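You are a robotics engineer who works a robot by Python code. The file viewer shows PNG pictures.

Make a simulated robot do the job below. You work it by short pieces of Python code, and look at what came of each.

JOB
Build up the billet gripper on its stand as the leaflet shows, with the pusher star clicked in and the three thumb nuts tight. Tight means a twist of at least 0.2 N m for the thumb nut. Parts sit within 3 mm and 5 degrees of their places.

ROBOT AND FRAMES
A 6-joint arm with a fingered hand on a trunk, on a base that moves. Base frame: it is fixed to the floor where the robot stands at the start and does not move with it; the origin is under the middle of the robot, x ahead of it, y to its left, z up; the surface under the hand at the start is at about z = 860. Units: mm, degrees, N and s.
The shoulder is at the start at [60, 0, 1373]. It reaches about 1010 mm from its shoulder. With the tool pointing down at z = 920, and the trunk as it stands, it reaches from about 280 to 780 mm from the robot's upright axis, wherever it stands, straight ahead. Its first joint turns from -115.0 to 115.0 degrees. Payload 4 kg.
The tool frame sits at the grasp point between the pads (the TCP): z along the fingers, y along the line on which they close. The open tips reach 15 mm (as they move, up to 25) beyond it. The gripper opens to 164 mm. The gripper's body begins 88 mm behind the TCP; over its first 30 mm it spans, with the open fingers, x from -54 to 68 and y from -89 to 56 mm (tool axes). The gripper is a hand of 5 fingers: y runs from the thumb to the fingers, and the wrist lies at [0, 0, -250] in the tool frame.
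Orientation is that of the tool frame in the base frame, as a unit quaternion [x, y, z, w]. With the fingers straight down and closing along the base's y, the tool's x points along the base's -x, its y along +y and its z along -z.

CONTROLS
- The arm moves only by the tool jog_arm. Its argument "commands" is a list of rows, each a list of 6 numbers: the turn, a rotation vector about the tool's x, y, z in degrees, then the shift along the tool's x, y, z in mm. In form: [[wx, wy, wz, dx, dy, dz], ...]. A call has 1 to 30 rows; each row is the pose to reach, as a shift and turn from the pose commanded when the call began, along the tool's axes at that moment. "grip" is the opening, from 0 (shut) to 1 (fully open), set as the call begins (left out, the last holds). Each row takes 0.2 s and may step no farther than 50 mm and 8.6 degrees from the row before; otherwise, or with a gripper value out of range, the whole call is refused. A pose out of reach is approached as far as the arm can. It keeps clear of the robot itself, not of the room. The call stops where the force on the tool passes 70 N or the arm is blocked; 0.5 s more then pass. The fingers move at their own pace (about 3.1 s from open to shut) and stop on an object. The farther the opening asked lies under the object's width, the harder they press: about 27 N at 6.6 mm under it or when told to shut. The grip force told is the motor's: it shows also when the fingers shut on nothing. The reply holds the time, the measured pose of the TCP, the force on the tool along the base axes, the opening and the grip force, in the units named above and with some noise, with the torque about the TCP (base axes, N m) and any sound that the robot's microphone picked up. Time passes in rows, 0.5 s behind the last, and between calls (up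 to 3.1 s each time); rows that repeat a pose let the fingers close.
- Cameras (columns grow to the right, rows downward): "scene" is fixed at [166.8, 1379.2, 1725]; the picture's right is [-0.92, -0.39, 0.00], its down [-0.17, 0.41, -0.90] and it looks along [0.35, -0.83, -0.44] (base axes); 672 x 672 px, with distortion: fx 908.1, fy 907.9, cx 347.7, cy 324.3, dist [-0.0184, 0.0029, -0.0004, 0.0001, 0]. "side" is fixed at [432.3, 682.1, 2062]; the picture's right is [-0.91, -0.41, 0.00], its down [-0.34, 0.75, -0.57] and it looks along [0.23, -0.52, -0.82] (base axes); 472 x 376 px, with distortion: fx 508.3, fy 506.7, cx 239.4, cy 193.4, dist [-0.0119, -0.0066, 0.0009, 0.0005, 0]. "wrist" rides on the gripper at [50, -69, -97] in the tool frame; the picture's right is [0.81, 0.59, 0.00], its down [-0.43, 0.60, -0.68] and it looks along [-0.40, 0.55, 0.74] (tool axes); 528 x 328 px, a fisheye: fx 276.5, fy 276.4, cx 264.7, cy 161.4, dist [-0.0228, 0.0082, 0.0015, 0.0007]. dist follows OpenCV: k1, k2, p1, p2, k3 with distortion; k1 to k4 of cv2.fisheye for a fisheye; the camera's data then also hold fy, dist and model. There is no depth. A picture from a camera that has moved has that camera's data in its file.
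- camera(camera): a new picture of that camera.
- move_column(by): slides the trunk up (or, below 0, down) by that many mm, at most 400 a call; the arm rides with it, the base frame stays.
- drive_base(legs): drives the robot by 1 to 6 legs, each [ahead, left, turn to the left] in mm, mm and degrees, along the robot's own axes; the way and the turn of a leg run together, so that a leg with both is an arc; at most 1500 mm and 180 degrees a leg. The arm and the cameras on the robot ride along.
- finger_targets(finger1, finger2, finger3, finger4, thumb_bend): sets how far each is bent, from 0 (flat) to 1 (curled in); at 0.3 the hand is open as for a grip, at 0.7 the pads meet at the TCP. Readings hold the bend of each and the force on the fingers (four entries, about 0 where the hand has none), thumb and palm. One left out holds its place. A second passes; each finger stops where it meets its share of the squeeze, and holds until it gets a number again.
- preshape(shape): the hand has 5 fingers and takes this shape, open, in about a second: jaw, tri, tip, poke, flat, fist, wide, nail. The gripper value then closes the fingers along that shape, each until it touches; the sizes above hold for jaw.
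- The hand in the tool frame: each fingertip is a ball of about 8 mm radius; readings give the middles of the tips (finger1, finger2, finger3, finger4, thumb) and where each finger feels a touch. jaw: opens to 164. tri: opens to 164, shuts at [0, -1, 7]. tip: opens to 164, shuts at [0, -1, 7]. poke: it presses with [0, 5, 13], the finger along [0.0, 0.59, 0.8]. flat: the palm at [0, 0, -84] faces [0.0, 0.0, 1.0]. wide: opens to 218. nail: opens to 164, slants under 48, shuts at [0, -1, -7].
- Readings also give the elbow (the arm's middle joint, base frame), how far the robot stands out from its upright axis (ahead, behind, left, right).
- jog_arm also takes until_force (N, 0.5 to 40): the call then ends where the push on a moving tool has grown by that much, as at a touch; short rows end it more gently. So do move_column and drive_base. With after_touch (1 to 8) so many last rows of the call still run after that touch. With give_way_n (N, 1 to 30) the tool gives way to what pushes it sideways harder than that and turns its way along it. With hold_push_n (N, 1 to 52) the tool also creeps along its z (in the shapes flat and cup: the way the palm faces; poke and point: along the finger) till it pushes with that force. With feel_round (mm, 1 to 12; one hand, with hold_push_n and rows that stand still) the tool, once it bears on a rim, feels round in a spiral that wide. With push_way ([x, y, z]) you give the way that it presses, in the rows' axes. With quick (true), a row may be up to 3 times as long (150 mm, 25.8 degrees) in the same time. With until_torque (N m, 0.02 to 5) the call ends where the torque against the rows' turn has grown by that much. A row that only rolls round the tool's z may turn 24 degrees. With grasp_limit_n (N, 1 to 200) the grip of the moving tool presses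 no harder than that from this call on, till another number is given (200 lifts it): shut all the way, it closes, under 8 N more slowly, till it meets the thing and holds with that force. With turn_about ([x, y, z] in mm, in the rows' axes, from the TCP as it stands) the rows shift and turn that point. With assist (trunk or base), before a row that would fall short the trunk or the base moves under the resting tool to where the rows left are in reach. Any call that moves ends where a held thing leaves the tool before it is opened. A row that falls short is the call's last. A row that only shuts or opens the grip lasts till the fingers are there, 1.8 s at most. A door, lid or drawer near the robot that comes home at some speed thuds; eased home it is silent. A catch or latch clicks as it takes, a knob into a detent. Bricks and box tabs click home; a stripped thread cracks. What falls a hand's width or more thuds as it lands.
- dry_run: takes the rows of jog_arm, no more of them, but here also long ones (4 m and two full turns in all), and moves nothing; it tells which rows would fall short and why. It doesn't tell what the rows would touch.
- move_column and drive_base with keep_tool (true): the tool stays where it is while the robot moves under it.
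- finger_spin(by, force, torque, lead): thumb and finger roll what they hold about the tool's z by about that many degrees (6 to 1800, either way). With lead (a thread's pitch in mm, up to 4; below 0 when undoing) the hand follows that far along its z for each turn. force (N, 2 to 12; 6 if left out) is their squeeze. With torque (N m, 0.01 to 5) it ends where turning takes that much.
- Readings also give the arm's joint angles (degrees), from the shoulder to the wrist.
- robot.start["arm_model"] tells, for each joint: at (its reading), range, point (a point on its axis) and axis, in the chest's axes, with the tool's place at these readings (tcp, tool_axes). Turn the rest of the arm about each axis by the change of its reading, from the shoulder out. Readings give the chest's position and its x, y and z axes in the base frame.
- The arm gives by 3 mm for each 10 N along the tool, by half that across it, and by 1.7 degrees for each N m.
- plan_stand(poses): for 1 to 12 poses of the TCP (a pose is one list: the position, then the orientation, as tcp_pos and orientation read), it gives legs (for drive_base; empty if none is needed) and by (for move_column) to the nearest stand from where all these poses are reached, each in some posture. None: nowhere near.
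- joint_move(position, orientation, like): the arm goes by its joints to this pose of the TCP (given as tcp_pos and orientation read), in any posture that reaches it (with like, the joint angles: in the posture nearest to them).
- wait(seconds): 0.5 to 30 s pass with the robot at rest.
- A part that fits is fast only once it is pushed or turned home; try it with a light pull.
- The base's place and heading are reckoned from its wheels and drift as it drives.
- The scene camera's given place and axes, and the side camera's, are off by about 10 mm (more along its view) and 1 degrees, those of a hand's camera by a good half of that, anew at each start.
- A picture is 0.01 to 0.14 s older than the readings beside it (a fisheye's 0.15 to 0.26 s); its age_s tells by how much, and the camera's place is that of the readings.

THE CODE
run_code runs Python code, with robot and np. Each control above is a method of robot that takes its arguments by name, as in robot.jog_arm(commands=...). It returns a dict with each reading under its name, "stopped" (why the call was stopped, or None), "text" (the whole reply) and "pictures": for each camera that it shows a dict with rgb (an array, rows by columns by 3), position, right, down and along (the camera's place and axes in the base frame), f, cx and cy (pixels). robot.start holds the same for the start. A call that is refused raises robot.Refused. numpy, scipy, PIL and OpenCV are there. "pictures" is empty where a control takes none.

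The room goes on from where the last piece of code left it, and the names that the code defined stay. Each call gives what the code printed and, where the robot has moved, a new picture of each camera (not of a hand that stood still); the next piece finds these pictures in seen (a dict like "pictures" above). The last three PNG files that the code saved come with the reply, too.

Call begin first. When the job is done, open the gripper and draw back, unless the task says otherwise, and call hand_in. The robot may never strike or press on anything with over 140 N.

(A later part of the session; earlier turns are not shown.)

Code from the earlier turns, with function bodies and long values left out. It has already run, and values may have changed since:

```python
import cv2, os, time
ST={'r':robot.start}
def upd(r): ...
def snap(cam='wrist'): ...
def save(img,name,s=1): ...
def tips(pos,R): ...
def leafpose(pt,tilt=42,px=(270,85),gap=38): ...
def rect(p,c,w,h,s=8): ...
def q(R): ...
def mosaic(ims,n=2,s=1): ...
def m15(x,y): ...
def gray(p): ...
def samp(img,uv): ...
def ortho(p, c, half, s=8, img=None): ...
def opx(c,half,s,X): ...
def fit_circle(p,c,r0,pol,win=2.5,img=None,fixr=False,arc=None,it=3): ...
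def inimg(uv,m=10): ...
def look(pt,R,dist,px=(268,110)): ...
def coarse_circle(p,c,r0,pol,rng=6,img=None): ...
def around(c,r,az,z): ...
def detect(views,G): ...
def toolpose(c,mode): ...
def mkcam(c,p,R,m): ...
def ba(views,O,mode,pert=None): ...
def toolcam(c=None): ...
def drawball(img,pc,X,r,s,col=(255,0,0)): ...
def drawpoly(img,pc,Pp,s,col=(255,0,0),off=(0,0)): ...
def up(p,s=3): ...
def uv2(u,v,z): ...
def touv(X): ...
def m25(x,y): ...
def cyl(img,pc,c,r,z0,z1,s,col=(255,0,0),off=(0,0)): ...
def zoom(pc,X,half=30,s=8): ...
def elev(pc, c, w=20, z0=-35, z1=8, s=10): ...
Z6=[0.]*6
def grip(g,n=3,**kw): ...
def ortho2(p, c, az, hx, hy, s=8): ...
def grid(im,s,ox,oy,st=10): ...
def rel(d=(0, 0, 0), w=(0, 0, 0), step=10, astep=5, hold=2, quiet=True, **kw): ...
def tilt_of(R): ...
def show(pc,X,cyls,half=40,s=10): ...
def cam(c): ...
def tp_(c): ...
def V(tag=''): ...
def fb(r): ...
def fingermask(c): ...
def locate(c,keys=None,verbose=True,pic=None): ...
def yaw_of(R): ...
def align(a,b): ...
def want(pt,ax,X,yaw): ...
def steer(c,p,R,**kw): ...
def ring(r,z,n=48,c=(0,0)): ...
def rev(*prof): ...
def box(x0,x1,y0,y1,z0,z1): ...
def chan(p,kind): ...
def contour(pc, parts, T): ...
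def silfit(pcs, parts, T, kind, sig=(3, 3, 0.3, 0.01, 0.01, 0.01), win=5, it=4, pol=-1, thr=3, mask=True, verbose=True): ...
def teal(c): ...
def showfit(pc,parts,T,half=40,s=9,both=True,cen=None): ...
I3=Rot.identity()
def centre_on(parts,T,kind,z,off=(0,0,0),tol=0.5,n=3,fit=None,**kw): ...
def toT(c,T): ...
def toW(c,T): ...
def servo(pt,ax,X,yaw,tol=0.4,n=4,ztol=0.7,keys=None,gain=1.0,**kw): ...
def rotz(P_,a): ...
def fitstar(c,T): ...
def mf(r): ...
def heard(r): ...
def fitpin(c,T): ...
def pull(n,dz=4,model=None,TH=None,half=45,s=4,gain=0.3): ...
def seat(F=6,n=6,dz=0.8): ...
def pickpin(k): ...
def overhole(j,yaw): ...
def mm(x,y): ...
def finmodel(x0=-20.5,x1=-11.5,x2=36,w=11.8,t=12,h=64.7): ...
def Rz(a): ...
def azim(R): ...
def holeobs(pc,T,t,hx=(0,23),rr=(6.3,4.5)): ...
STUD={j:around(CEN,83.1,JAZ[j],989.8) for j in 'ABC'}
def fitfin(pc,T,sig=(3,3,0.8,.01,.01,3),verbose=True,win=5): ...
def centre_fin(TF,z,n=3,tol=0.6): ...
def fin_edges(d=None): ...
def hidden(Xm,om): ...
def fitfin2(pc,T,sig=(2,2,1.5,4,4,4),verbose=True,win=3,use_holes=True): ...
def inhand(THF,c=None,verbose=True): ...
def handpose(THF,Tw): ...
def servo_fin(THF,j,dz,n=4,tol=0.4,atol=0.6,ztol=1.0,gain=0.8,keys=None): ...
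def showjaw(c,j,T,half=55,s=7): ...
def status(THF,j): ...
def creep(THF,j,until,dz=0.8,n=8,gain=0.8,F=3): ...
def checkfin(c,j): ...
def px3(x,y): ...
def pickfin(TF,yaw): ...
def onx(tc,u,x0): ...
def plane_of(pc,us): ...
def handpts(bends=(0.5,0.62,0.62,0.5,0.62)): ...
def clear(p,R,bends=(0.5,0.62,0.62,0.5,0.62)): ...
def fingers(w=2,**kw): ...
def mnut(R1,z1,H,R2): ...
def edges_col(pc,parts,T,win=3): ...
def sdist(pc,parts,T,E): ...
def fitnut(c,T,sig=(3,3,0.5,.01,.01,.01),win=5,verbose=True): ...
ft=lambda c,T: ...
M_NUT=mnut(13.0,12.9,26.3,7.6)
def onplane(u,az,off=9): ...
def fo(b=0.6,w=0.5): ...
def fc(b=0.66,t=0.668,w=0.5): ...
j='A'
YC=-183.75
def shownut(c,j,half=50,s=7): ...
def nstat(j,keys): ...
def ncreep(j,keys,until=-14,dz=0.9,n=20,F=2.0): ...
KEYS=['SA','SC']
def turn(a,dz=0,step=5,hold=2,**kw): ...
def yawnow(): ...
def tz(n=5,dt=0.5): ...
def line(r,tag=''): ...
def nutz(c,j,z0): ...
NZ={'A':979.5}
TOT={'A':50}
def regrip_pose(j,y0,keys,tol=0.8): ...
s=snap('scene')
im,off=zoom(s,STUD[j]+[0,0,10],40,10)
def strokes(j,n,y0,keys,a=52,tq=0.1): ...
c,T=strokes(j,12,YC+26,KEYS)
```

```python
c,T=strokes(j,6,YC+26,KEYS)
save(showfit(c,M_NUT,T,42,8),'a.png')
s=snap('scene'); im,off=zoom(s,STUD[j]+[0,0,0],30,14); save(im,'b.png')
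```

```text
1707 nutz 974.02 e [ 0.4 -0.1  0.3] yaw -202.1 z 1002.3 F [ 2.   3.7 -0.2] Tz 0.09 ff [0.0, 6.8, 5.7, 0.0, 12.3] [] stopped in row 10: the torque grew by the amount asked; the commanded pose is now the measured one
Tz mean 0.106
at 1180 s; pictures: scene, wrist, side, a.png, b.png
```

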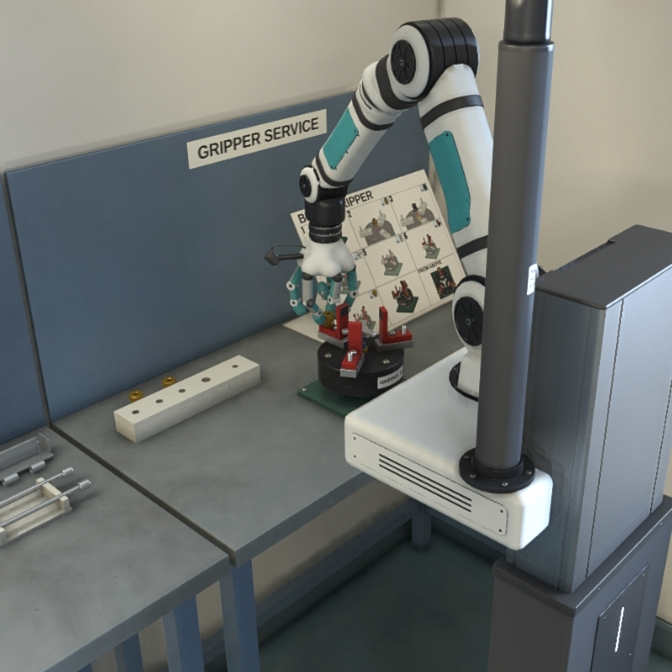

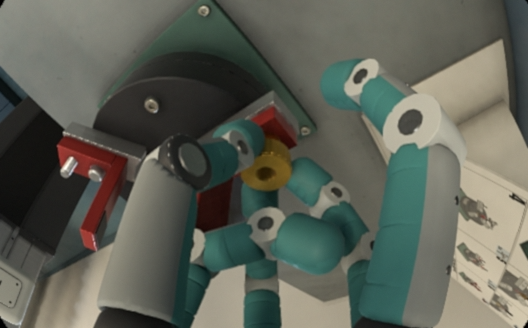

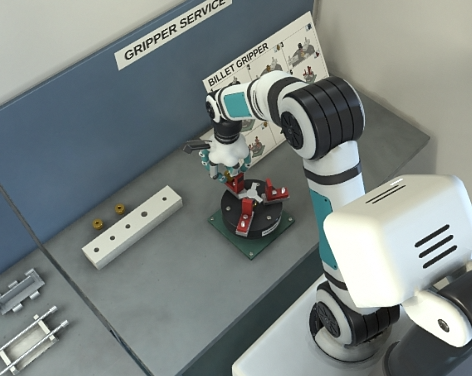

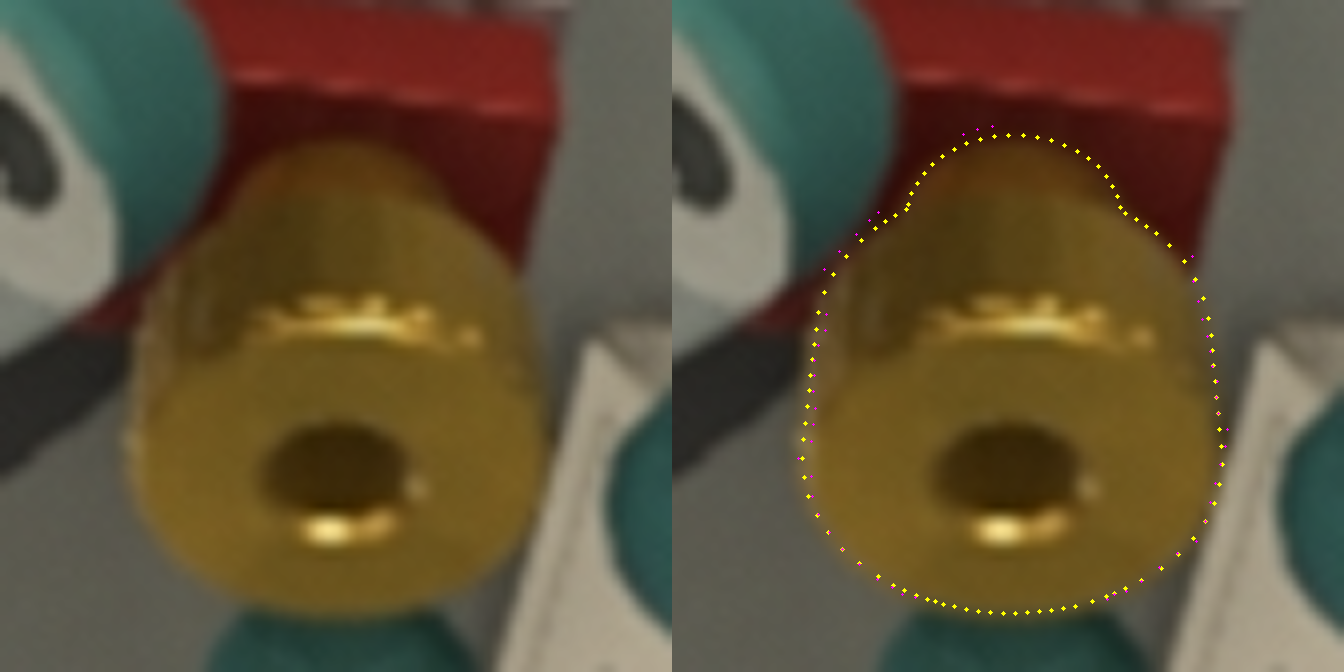

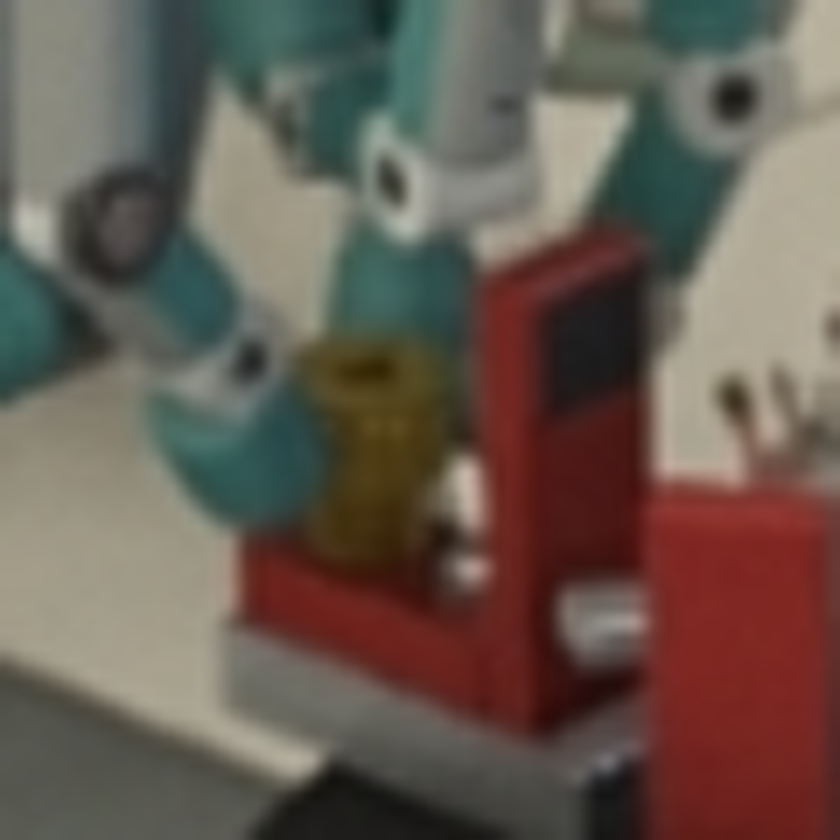

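```python
def tighten(j,y0,keys,goal=0.29,amax=50,b=0.672,t=0.676,da=4):
    c,T,e=regrip_pose(j,y0,keys); t0=tz(6); print('zero',t0,'e',e,'nutz',NZ[j])
    upd(robot.jog_arm(commands=[Z6],grasp_limit_n=50))
    r=fc(0.655,0.655,w=0); r=fc(b,t,w=0.5); line(r,'grip')
    hist=[]
    while y0-yawnow()<amax-1:
        r=turn(da,0,step=2,hold=1); m=tz(3)-t0; hist.append(m); line(ST['r'],f'T={m:.3f}')
        if m>goal or heard(r) or r['stopped']: break
        if len(hist)>3 and m>0.12 and m<max(hist[:-2])+0.005: print('plateau'); break
    m=tz(8)-t0; print('final',m, ST['r']['fingertips']); return m
m=tighten(j,YC+26,KEYS)
```

```text
zero -0.005 e [-0.05 -0.57 -0.25] nutz 973.8203892471915
grip yaw -157.9 z 1003.2 F [-1.22  0.06  0.51] Tz 0.01 ff [0.0, 2.5, 3.7, 0.1, 5.6] [] 
T=0.102 yaw -161.4 z 1002.2 F [ 0.74 -1.84  1.77] Tz 0.09 ff [0.0, 4.1, 5.3, 0.0, 5.9] [] 
T=0.078 yaw -165.5 z 1003.5 F [-0.9   0.19  1.  ] Tz 0.08 ff [0.0, 8.7, 10.2, 0.0, 14.7] [] 
T=0.142 yaw -169.6 z 1004.1 F [ 1.15 -0.99  1.85] Tz 0.15 ff [0.0, 10.5, 10.5, 0.1, 13.9] [] 
T=0.158 yaw -173.3 z 1004.0 F [ 1.59 -1.67  2.44] Tz 0.16 ff [0.0, 10.9, 10.5, 0.0, 14.0] [] 
T=0.142 yaw -177.4 z 1001.5 F [-2.42  0.39 -0.82] Tz 0.16 ff [0.1, 9.3, 9.6, 0.0, 14.2] [] 
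plateau
final 0.164 [[50.7, -17.1, 6.6], [11.1, 14.3, 8.0], [-10.2, 14.6, 7.6], [20.4, 6.6, -47.5], [-0.3, -16.8, 6.4]]
at 1206 s; pictures: scene, wrist, side
```

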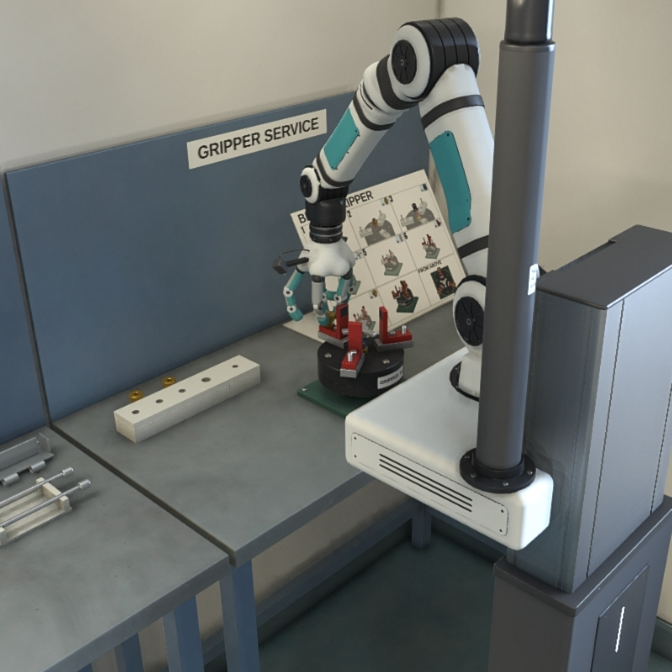

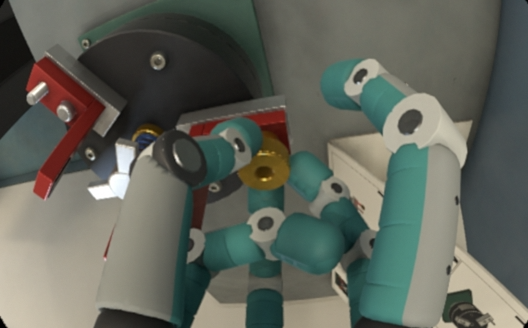

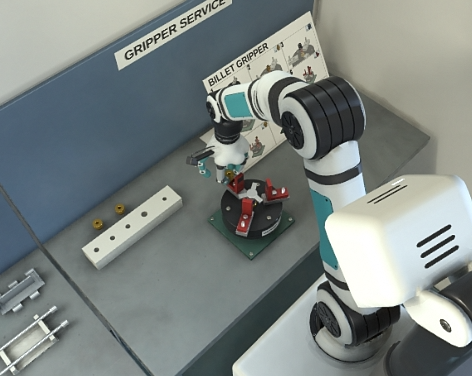

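```python
y0=YC+26
while y0-yawnow()<49:
    r=turn(4,0,step=2,hold=1); m=tz(5); line(ST['r'],f'T={m:.3f}')
    if m>0.29 or heard(r) or r['stopped']: break
```

```text
T=0.204 yaw -181.4 z 1001.4 F [-1.44  2.02 -0.02] Tz 0.21 ff [0.1, 9.9, 9.3, 0.0, 15.3] [] 
T=0.198 yaw -185.3 z 1002.8 F [0.69 1.2  1.66] Tz 0.21 ff [0.0, 9.7, 8.9, 0.1, 15.1] [] 
T=0.224 yaw -189.3 z 1002.4 F [0.4  0.88 2.62] Tz 0.22 ff [0.0, 10.0, 9.8, 0.0, 15.2] [] 
T=0.174 yaw -193.2 z 1002.4 F [2.77 0.36 0.57] Tz 0.21 ff [0.0, 10.2, 10.4, 0.1, 15.6] [] 
T=0.158 yaw -197.4 z 1003.3 F [ 3.92 -1.02 -0.3 ] Tz 0.2 ff [0.0, 8.3, 11.0, 0.0, 13.6] [] 
T=0.116 yaw -201.6 z 1003.1 F [ 3.98 -2.84  0.59] Tz 0.11 ff [0.1, 7.2, 10.2, 0.0, 13.3] [] 
T=0.136 yaw -205.2 z 1002.8 F [ 4.29 -1.04 -0.86] Tz 0.15 ff [0.0, 6.7, 9.7, 0.0, 14.0] [] 
T=0.164 yaw -209.5 z 1002.8 F [ 4.2  -1.77 -1.07] Tz 0.14 ff [0.0, 7.1, 10.2, 0.0, 14.0] []
at 1232 s; pictures: scene, wrist, side
```

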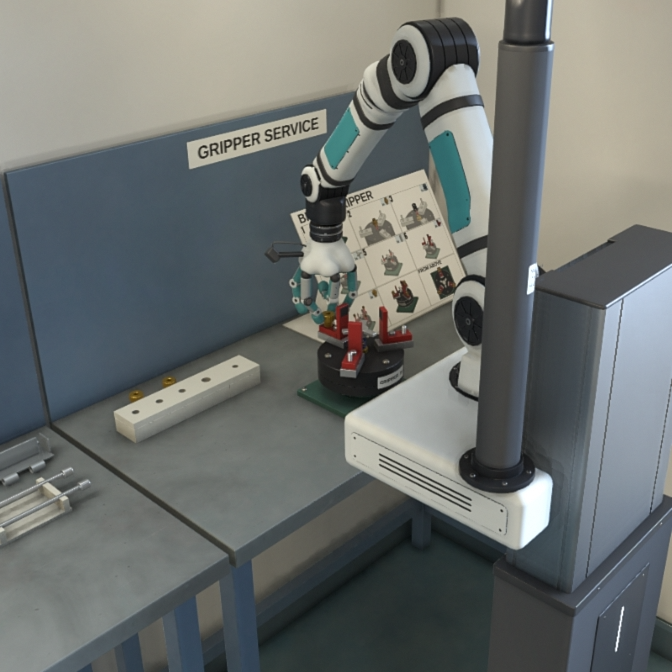

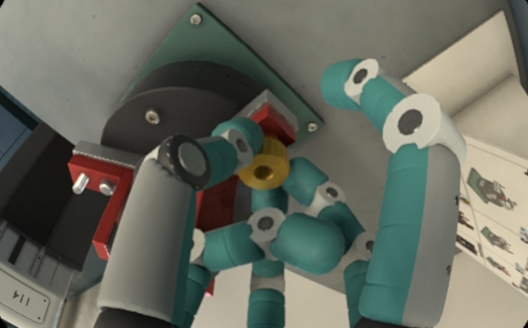

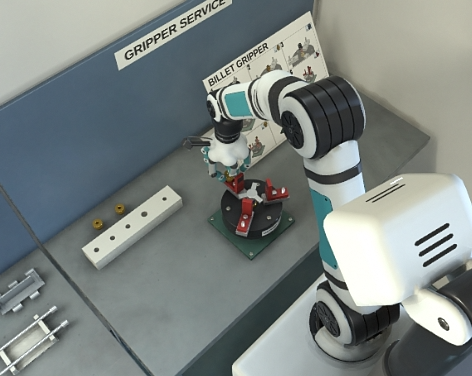

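```python
c,T,e=regrip_pose(j,y0,KEYS,tol=0.5); print(e,NZ[j])
upd(robot.jog_arm(commands=[Z6],grasp_limit_n=80))
r=fc(0.655,0.655,w=0); r=fc(0.672,0.676,w=1.5); line(r,'grip'); r=fc(0.688,0.692,w=1.5); line(r,'grip'); print(r['bend'],r['fingertips'])
pics=[V()]
for k in range(6):
    r=turn(3,0,step=1.5,hold=1); t_=r['ft_torque'][2]; m=tz(4); line(ST['r'],f'first {t_} T={m:.3f}'); pics.append(V())
    if m>0.3 or heard(r) or r['stopped']: break
save(mosaic([cv2.resize(p['rgb'][140:185,240:295],None,fx=9,fy=9,interpolation=cv2.INTER_CUBIC) for p in pics],3),'a.png')
```

```text
[ 0.89 -0.16 -0.76] 973.9490853003708
grip yaw -157.9 z 1004.5 F [-0.31  1.56  4.92] Tz -0.03 ff [0.1, 8.3, 9.3, 0.0, 16.1] [] 
grip yaw -158.0 z 1002.8 F [-2.2   8.31  3.65] Tz -0.05 ff [0.0, 7.1, 8.6, 0.0, 23.4] [] 
[0.48, 0.63, 0.62, 1.0, 0.69] [[50.7, -17.1, 6.6], [9.9, 18.1, 9.5], [-11.0, 18.7, 9.9], [20.4, 6.6, -47.5], [1.0, -14.0, 8.2]]
first -0.03 T=-0.038 yaw -160.9 z 1002.8 F [-1.27  8.17  2.87] Tz -0.05 ff [0.0, 7.1, 8.5, 0.0, 22.4] [] 
first 0.01 T=0.005 yaw -163.4 z 1002.6 F [-3.58  8.31  3.08] Tz -0.01 ff [0.1, 7.4, 7.7, 0.1, 21.5] [] 
first 0.03 T=-0.003 yaw -166.7 z 1004.4 F [-3.44  9.3   1.33] Tz -0.04 ff [0.0, 8.0, 5.2, 0.0, 21.0] [] 
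first 0.0 T=0.020 yaw -169.9 z 1004.3 F [-3.45  9.12  1.25] Tz 0.02 ff [0.0, 7.9, 5.3, 0.0, 20.3] [] 
first 0.07 T=0.048 yaw -172.7 z 1004.2 F [-3.39 10.    1.26] Tz 0.02 ff [0.0, 8.2, 5.0, 0.0, 21.0] [] 
first 0.07 T=0.075 yaw -175.8 z 1004.2 F [-3.05  9.54  1.16] Tz 0.05 ff [0.0, 8.2, 5.0, 0.0, 20.7] []
at 1260 s; pictures: scene, wrist, side, a.png
```

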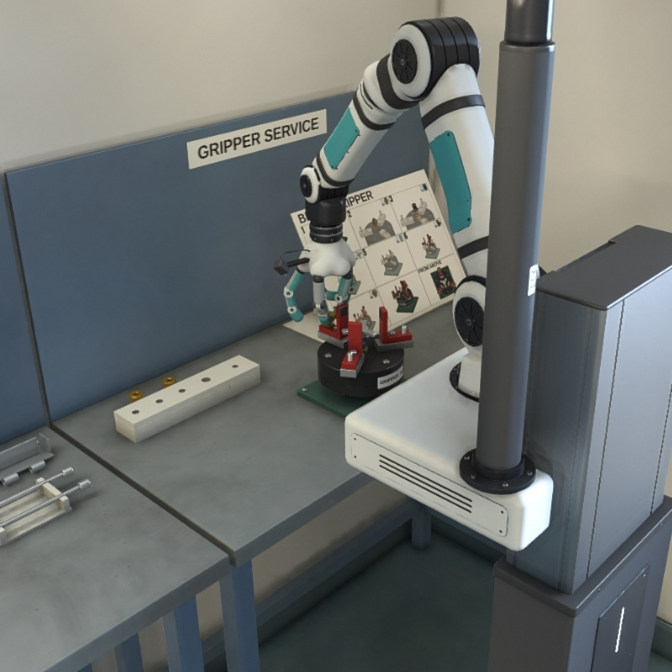

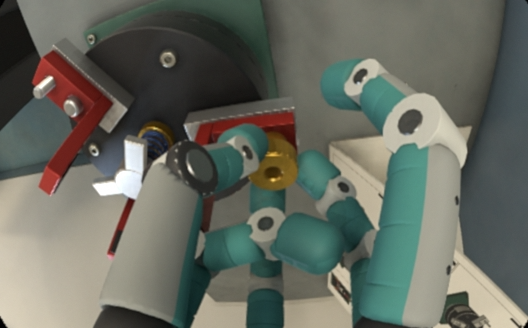

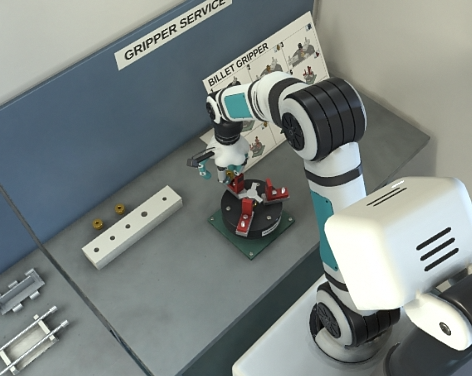

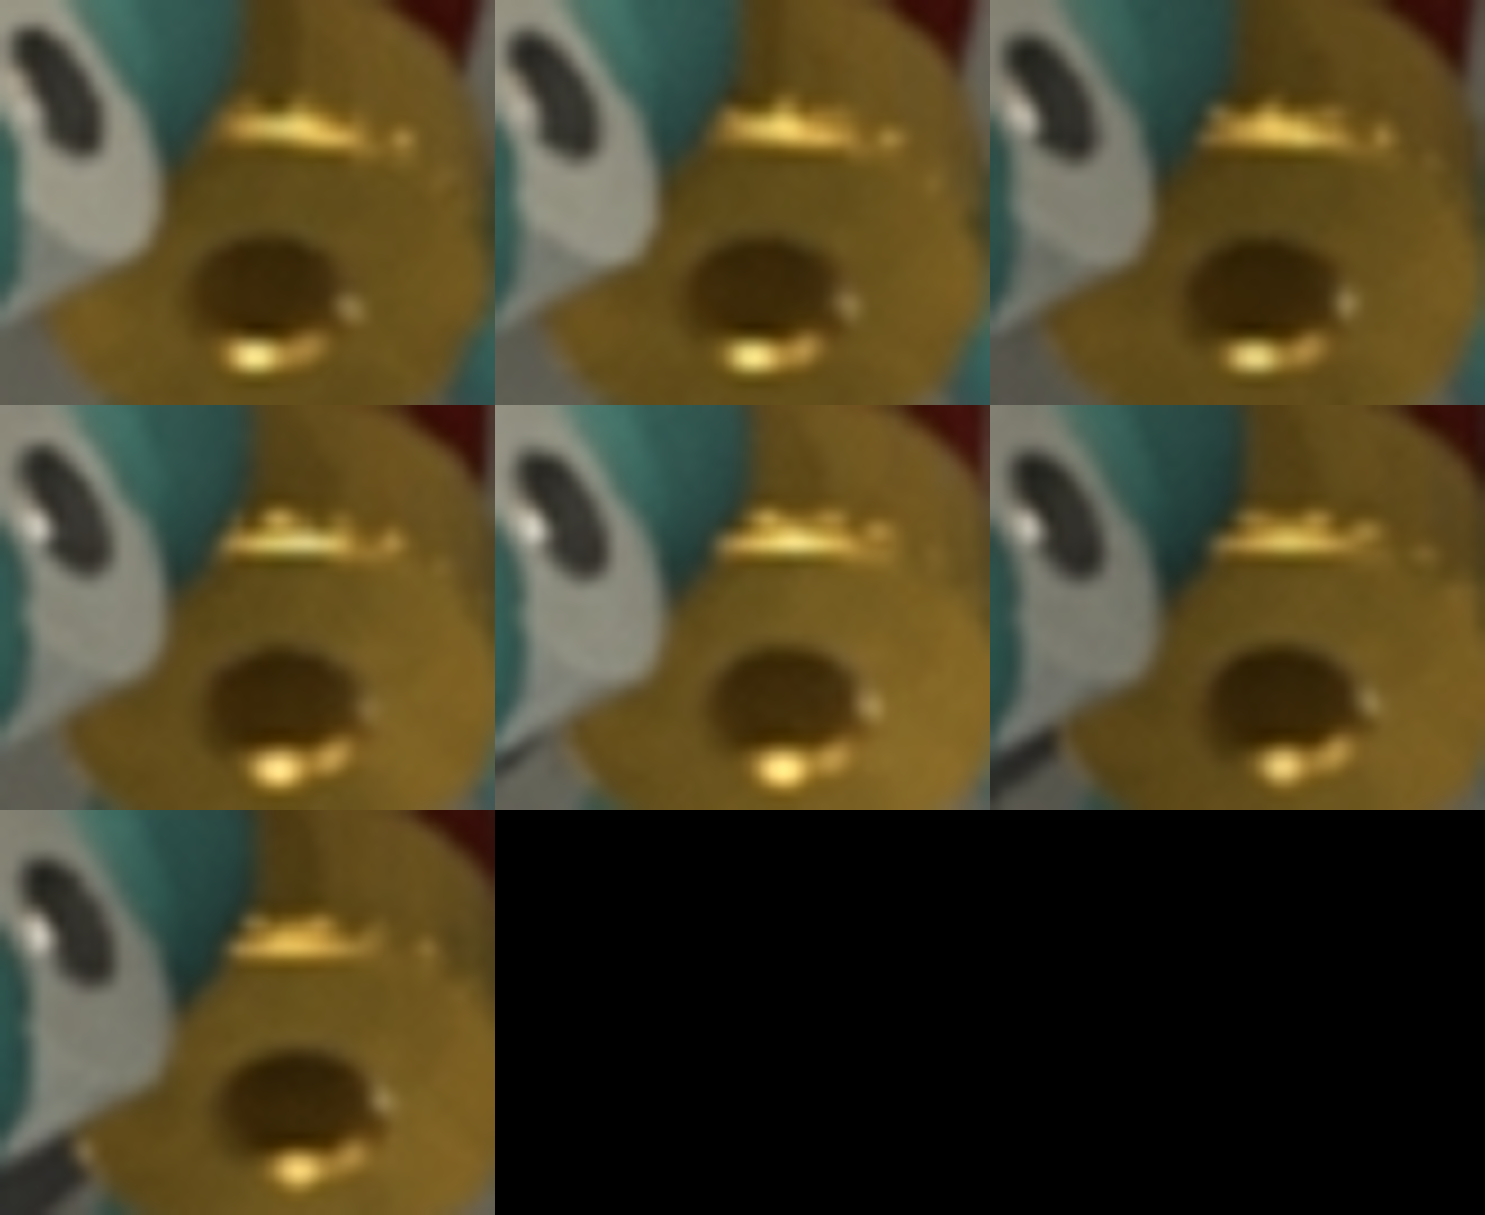

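```python
def touch(r):
    l=[l for l in r['text'].split('\n') if l.startswith('touch')]; return l[0][7:] if l else ''
print(touch(ST['r']),ST['r']['fingertips'])
c,T,e=regrip_pose(j,y0,KEYS,tol=0.5); print(e,NZ[j])
r=fc(0.65,0.65,w=1); r=fc(0.664,0.667,w=2); line(r,'grip'); print(touch(r))
pics=[V()]
for k in range(11):
    r=turn(3,0,step=1.5,hold=1); t_=r['ft_torque'][2]; m=tz(3); r=ST['r']; line(r,f'first {t_} T={m:.3f}'); print('     ',touch(r),[r['fingertips'][i] for i in (1,2,4)]); pics.append(V())
    if m>0.3 or heard(r) or r['stopped']: break
save(mosaic([cv2.resize(p['rgb'][115:215,200:350],None,fx=3.5,fy=3.5,interpolation=cv2.INTER_CUBIC) for p in pics],3),'a.png')
save(mosaic([cv2.resize(p['rgb'][143:163,240:295],None,fx=12,fy=6,interpolation=cv2.INTER_CUBIC) for p in pics],1),'b.png')
```

```text
[-, [10.8, 12.3, 9.1], [-7.0, 13.2, 9.0], -, [-0.4, -6.0, 7.3]] [[50.7, -17.1, 6.6], [13.7, 16.3, 8.8], [-10.0, 18.2, 9.5], [20.4, 6.6, -47.5], [0.9, -11.8, 7.1]]
[ 0.61  0.04 -0.52] 974.0788425314698
grip yaw -157.6 z 1004.1 F [-0.38  0.08  3.38] Tz -0.04 ff [0.0, 6.4, 7.2, 0.0, 11.7] [] 
[-, [7.6, 9.3, 8.3], [-8.7, 10.5, 9.0], -, [-0.9, -12.4, 9.4]]
first 0.01 T=0.007 yaw -160.3 z 1003.9 F [-1.63  0.43  4.08] Tz -0.01 ff [0.0, 6.2, 6.9, 0.1, 11.4] [] 
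      [-, [6.9, 8.9, 8.1], [-9.2, 11.2, 8.6], -, [-0.9, -12.5, 9.3]] [[10.0, 14.3, 7.5], [-10.7, 14.8, 9.7], [0.1, -17.8, 8.8]]
first 0.02 T=0.040 yaw -163.6 z 1003.9 F [-1.79 -0.42  3.87] Tz 0.02 ff [0.0, 6.6, 7.2, 0.0, 10.7] [] 
      [-, [8.2, 8.7, 8.6], [-7.6, 9.9, 9.1], -, [-0.8, -13.2, 7.8]] [[10.9, 13.6, 9.2], [-8.9, 15.6, 9.2], [0.1, -17.8, 8.8]]
first 0.02 T=0.043 yaw -166.7 z 1004.2 F [-0.78 -0.59  3.99] Tz 0.05 ff [0.1, 6.7, 7.3, 0.0, 10.6] [] 
      [-, [8.0, 9.1, 7.6], [-7.1, 11.6, 8.3], -, [-0.9, -12.0, 7.5]] [[12.6, 13.0, 7.7], [-8.9, 15.6, 9.2], [0.1, -17.2, 8.1]]
first 0.06 T=0.040 yaw -169.3 z 1004.1 F [-1.33 -0.68  3.66] Tz 0.05 ff [0.1, 6.3, 7.5, 0.0, 10.4] [] 
      [-, [7.1, 8.3, 7.9], [-6.5, 10.8, 7.9], -, [-0.7, -12.3, 8.3]] [[12.6, 13.0, 7.7], [-8.9, 15.6, 9.2], [0.1, -17.2, 8.1]]
first 0.07 T=0.070 yaw -172.4 z 1004.0 F [-1.44 -1.04  3.76] Tz 0.08 ff [0.0, 6.6, 7.5, 0.0, 10.2] [] 
      [-, [8.8, 8.0, 7.8], [-6.0, 11.4, 8.8], -, [-0.8, -12.1, 8.6]] [[12.4, 11.9, 8.4], [-7.8, 16.1, 7.6], [0.1, -17.2, 8.1]]
first 0.11 T=0.067 yaw -175.5 z 1004.0 F [-0.96 -1.14  3.62] Tz 0.08 ff [0.1, 6.5, 7.2, 0.1, 10.1] [] 
      [-, [9.3, 7.5, 7.6], [-5.6, 11.9, 8.7], -, [0.0, -12.1, 8.1]] [[12.9, 12.6, 7.8], [-8.8, 17.1, 7.2], [0.1, -17.2, 8.1]]
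first 0.06 T=0.070 yaw -178.5 z 1003.8 F [-2.1  -1.36  4.14] Tz 0.08 ff [0.1, 6.1, 7.9, 0.0, 10.1] [] 
      [-, [8.8, 7.4, 8.0], [-4.7, 12.4, 8.7], -, [-0.3, -12.5, 7.8]] [[12.9, 12.6, 7.8], [-6.9, 17.2, 7.7], [0.1, -17.2, 8.1]]
first 0.09 T=0.100 yaw -181.4 z 1003.9 F [-0.84 -0.42  2.83] Tz 0.11 ff [0.0, 7.3, 6.2, 0.0, 10.0] [] 
      [-, [8.9, 7.8, 8.2], [-4.0, 13.0, 7.3], -, [0.9, -11.7, 8.8]] [[13.3, 12.3, 8.2], [-7.3, 16.7, 8.3], [0.1, -17.2, 8.1]]
first 0.11 T=0.093 yaw -184.6 z 1004.0 F [-2.71  0.16  4.32] Tz 0.08 ff [0.0, 6.7, 7.1, 0.1, 10.8] [] 
      [-, [8.6, 8.3, 8.6], [-4.2, 12.1, 7.6], -, [0.4, -11.0, 8.3]] [[13.6, 10.6, 7.5], [-7.3, 16.7, 8.3], [0.1, -17.2, 8.1]]
first 0.13 T=0.133 yaw -187.5 z 1004.0 F [-1.61  0.83  3.12] Tz 0.13 ff [0.0, 7.1, 5.8, 0.0, 11.3] [] 
      [-, [9.0, 8.4, 7.5], [-4.2, 11.8, 7.7], -, [1.3, -11.3, 8.5]] [[13.6, 10.6, 7.5], [-7.2, 17.5, 8.5], [0.1, -17.2, 8.1]]
first 0.14 T=0.160 yaw -190.3 z 1003.9 F [-1.59  0.99  3.22] Tz 0.17 ff [0.0, 7.3, 6.1, 0.0, 11.7] [] 
      [-, [9.3, 7.8, 7.3], [-3.8, 12.5, 8.2], -, [0.5, -12.5, 7.7]] [[14.4, 11.0, 7.9], [-7.2, 17.5, 8.5], [0.1, -17.2, 8.1]]
at 1293 s; pictures: scene, wrist, side, a.png, b.png
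```

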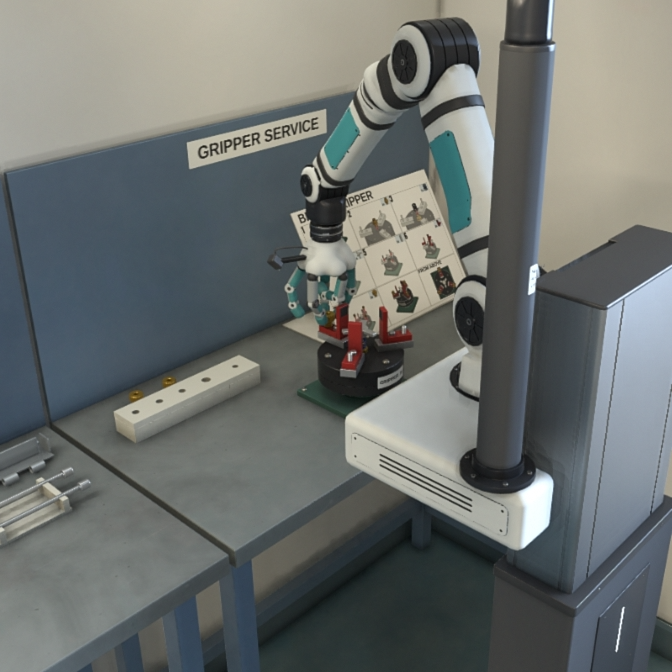

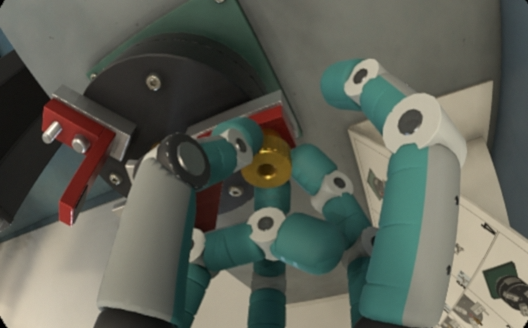

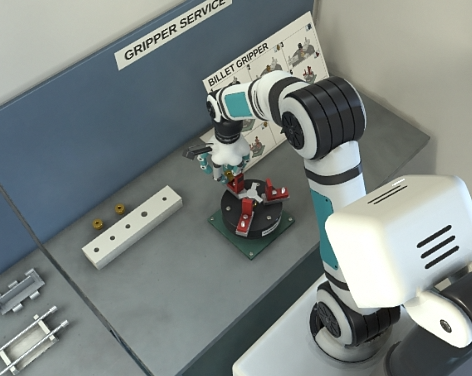

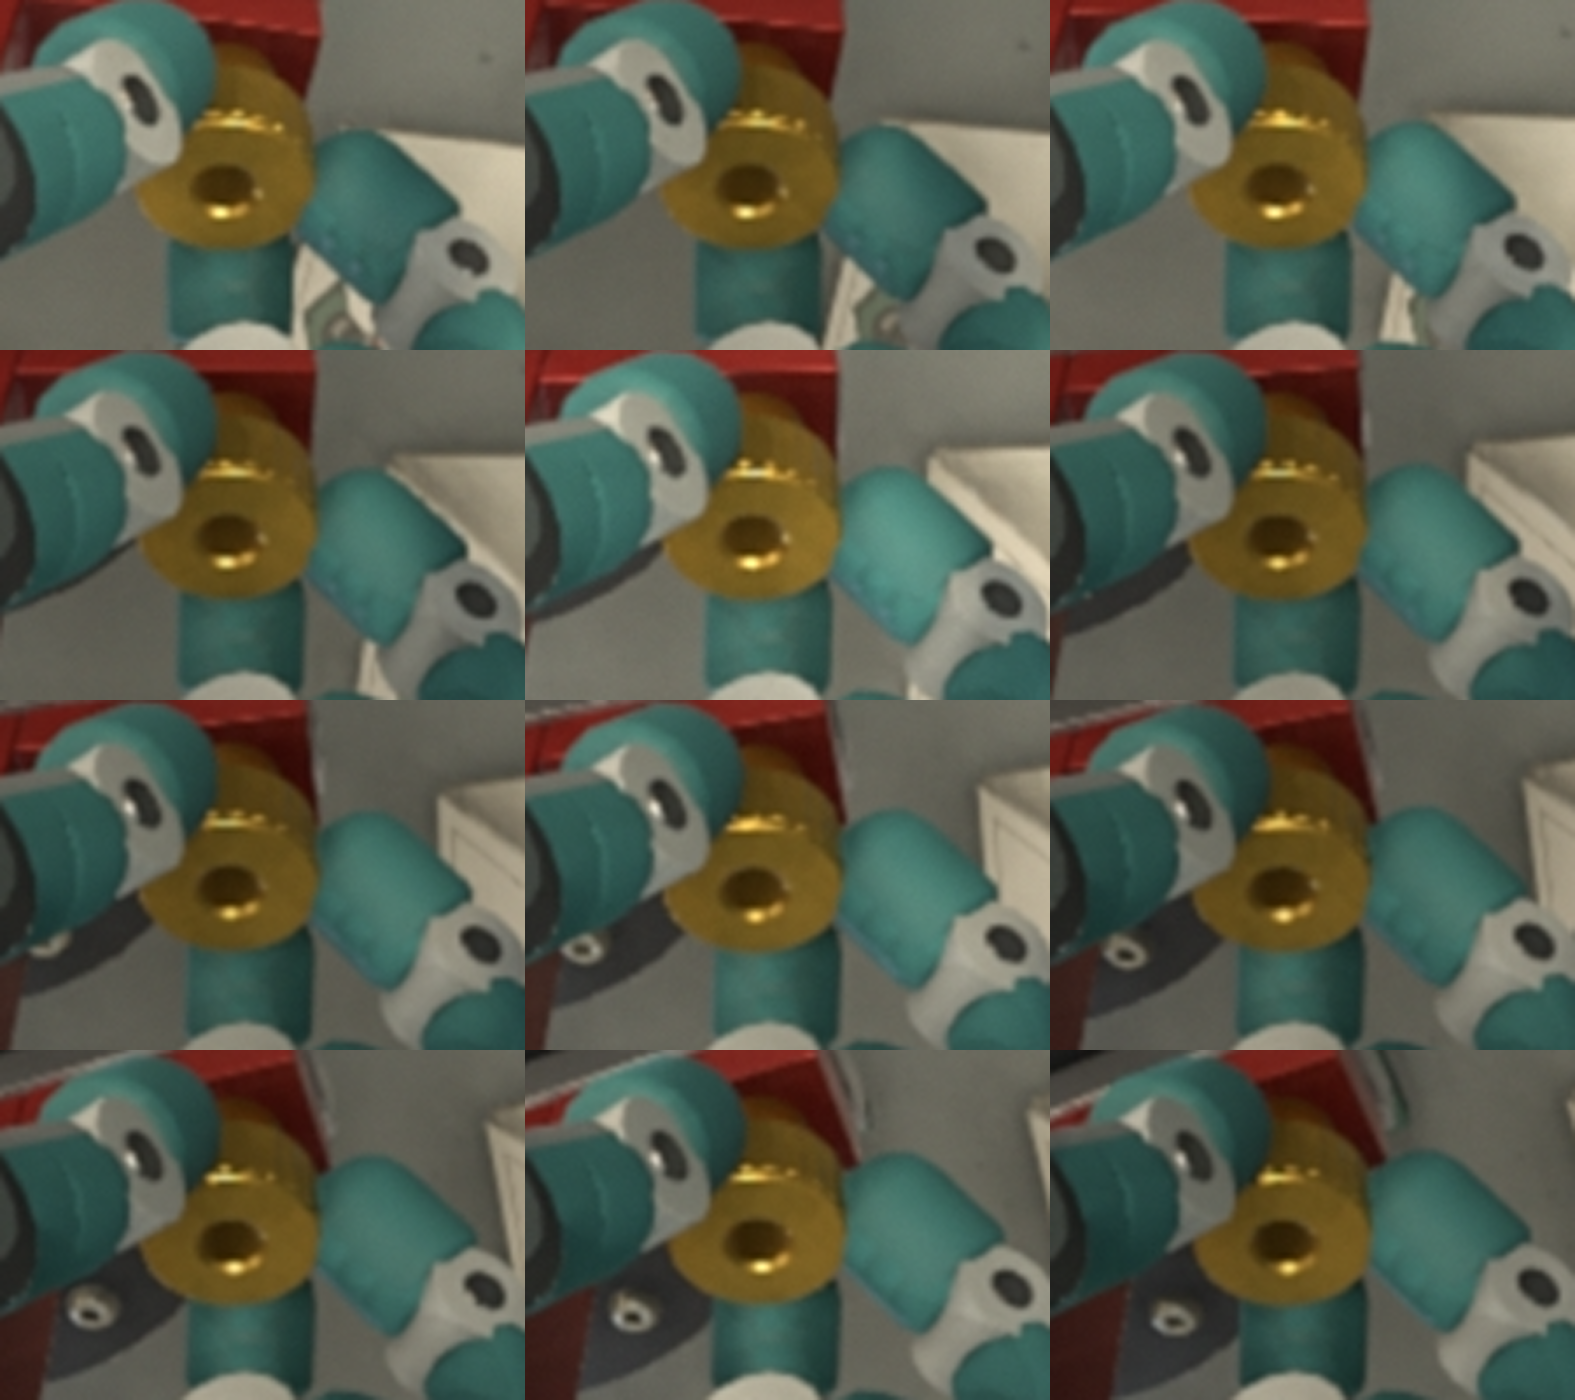

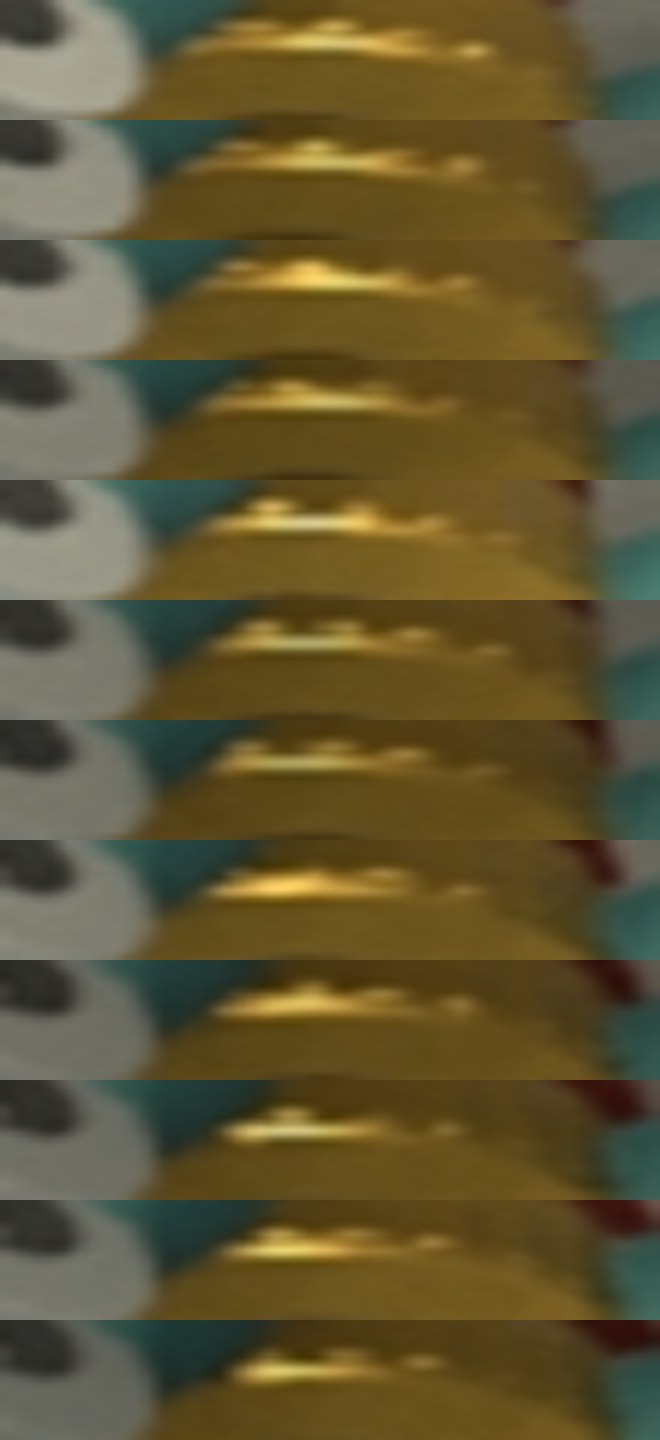

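```python
pics=[V()]
for k in range(9):
    r=turn(3,0,step=1.5,hold=1); t_=r['ft_torque'][2]; m=tz(4); r=ST['r']; line(r,f'first {t_} T={m:.3f}'); print('     ',touch(r),[r['fingertips'][i] for i in (1,2,4)]); pics.append(V())
    if m>0.3 or heard(r) or r['stopped'] or np.linalg.norm(mf(r)[:2])>5: break
save(mosaic([cv2.resize(p['rgb'][115:215,200:350],None,fx=3.5,fy=3.5,interpolation=cv2.INTER_CUBIC) for p in pics],3),'a.png')
save(mosaic([cv2.resize(p['rgb'][143:163,240:295],None,fx=12,fy=6,interpolation=cv2.INTER_CUBIC) for p in pics],1),'b.png')
s=snap('side'); im,off=zoom(s,STUD[j]+[0,0,30],30,14); save(im,'c.png')
```

```text
first 0.02 T=0.030 yaw -193.8 z 1002.2 F [-2.08  2.39 -0.03] Tz 0.0 ff [0.1, 3.1, 0.6, 0.0, 3.3] [] 
      [-, [7.9, 9.3, 7.8], [-7.3, 8.2, 7.9], -, [1.5, -13.7, 5.4]] [[9.0, 14.9, 8.2], [-10.4, 16.1, 7.5], [0.6, -19.3, 6.6]]
first 0.06 T=0.007 yaw -196.3 z 1002.5 F [-0.9   1.44  0.91] Tz 0.01 ff [0.1, 2.2, 1.7, 0.0, 5.9] [] 
      [-, [10.8, 4.7, 6.6], [-2.8, 13.3, 8.6], -, [0.0, -12.0, 8.3]] [[15.5, 8.8, 5.9], [-4.3, 19.1, 9.1], [0.3, -17.1, 8.2]]
first -0.06 T=-0.025 yaw -199.5 z 1002.1 F [ 1.49 -0.11 -1.14] Tz -0.04 ff [0.1, 4.7, 2.1, 0.0, 7.1] [] 
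      [-, [9.7, 3.8, 6.2], [-1.8, 13.9, 6.9], -, [-0.7, -11.3, 5.4]] [[15.7, 6.9, 5.8], [-2.9, 20.9, 6.0], [-0.7, -17.0, 6.6]]
first 0.06 T=0.015 yaw -202.4 z 1001.6 F [ 1.13 -2.36 -1.48] Tz 0.01 ff [0.1, 3.8, 8.1, 0.0, 9.0] [] 
      [-, [6.7, 9.2, 5.5], [-8.9, 10.0, 7.1], -, [-1.7, -12.9, 7.6]] [[8.6, 14.6, 6.0], [-10.9, 14.1, 7.2], [0.2, -17.8, 6.7]]
first 0.0 T=0.005 yaw -205.3 z 1002.2 F [ 1.46 -2.74 -0.61] Tz 0.03 ff [0.0, 4.5, 7.8, 0.0, 8.2] [] 
      [-, [5.1, 9.0, 8.4], [-9.2, 9.5, 7.9], -, [-0.2, -12.7, 6.8]] [[8.7, 14.8, 7.9], [-10.9, 14.3, 7.7], [-0.2, -19.2, 7.1]]
first 0.09 T=0.103 yaw -208.4 z 1002.1 F [ 0.13 -4.54 -0.67] Tz 0.09 ff [0.0, 5.1, 8.0, 0.0, 8.0] [] 
      [-, [4.5, 8.8, 6.3], [-8.3, 9.2, 7.7], -, [-0.8, -13.5, 7.0]] [[7.3, 13.8, 6.8], [-10.9, 14.3, 7.7], [-0.2, -19.2, 7.1]]
first -0.01 T=-0.010 yaw -211.6 z 1002.4 F [-0.75 -0.61  0.02] Tz -0.02 ff [0.0, 2.9, 5.5, 0.1, 6.6] [] 
      [-, [8.0, 10.5, 7.3], [-6.7, 11.9, 8.8], -, [-1.2, -12.5, 6.5]] [[11.1, 14.1, 6.6], [-10.8, 16.5, 8.3], [0.0, -16.9, 8.0]]
first 0.01 T=0.028 yaw -214.6 z 1002.4 F [-0.03 -2.59 -0.87] Tz 0.03 ff [0.1, 6.2, 5.7, 0.0, 7.1] [] 
      [-, [7.0, 10.2, 7.4], [-6.3, 11.3, 6.5], -, [-1.5, -12.0, 6.8]] [[9.5, 13.9, 6.6], [-11.1, 13.6, 7.2], [0.1, -17.6, 6.7]]
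first 0.09 T=0.083 yaw -217.3 z 1002.3 F [-1.73 -2.54  0.46] Tz 0.07 ff [0.1, 6.4, 6.2, 0.0, 6.7] [] 
      [-, [6.4, 10.2, 6.6], [-5.5, 11.3, 6.7], -, [-0.1, -11.9, 5.7]] [[10.7, 13.7, 7.5], [-10.6, 14.8, 6.8], [0.6, -16.8, 6.7]]
at 1320 s; pictures: scene, wrist, side, a.png, b.png, c.png
```

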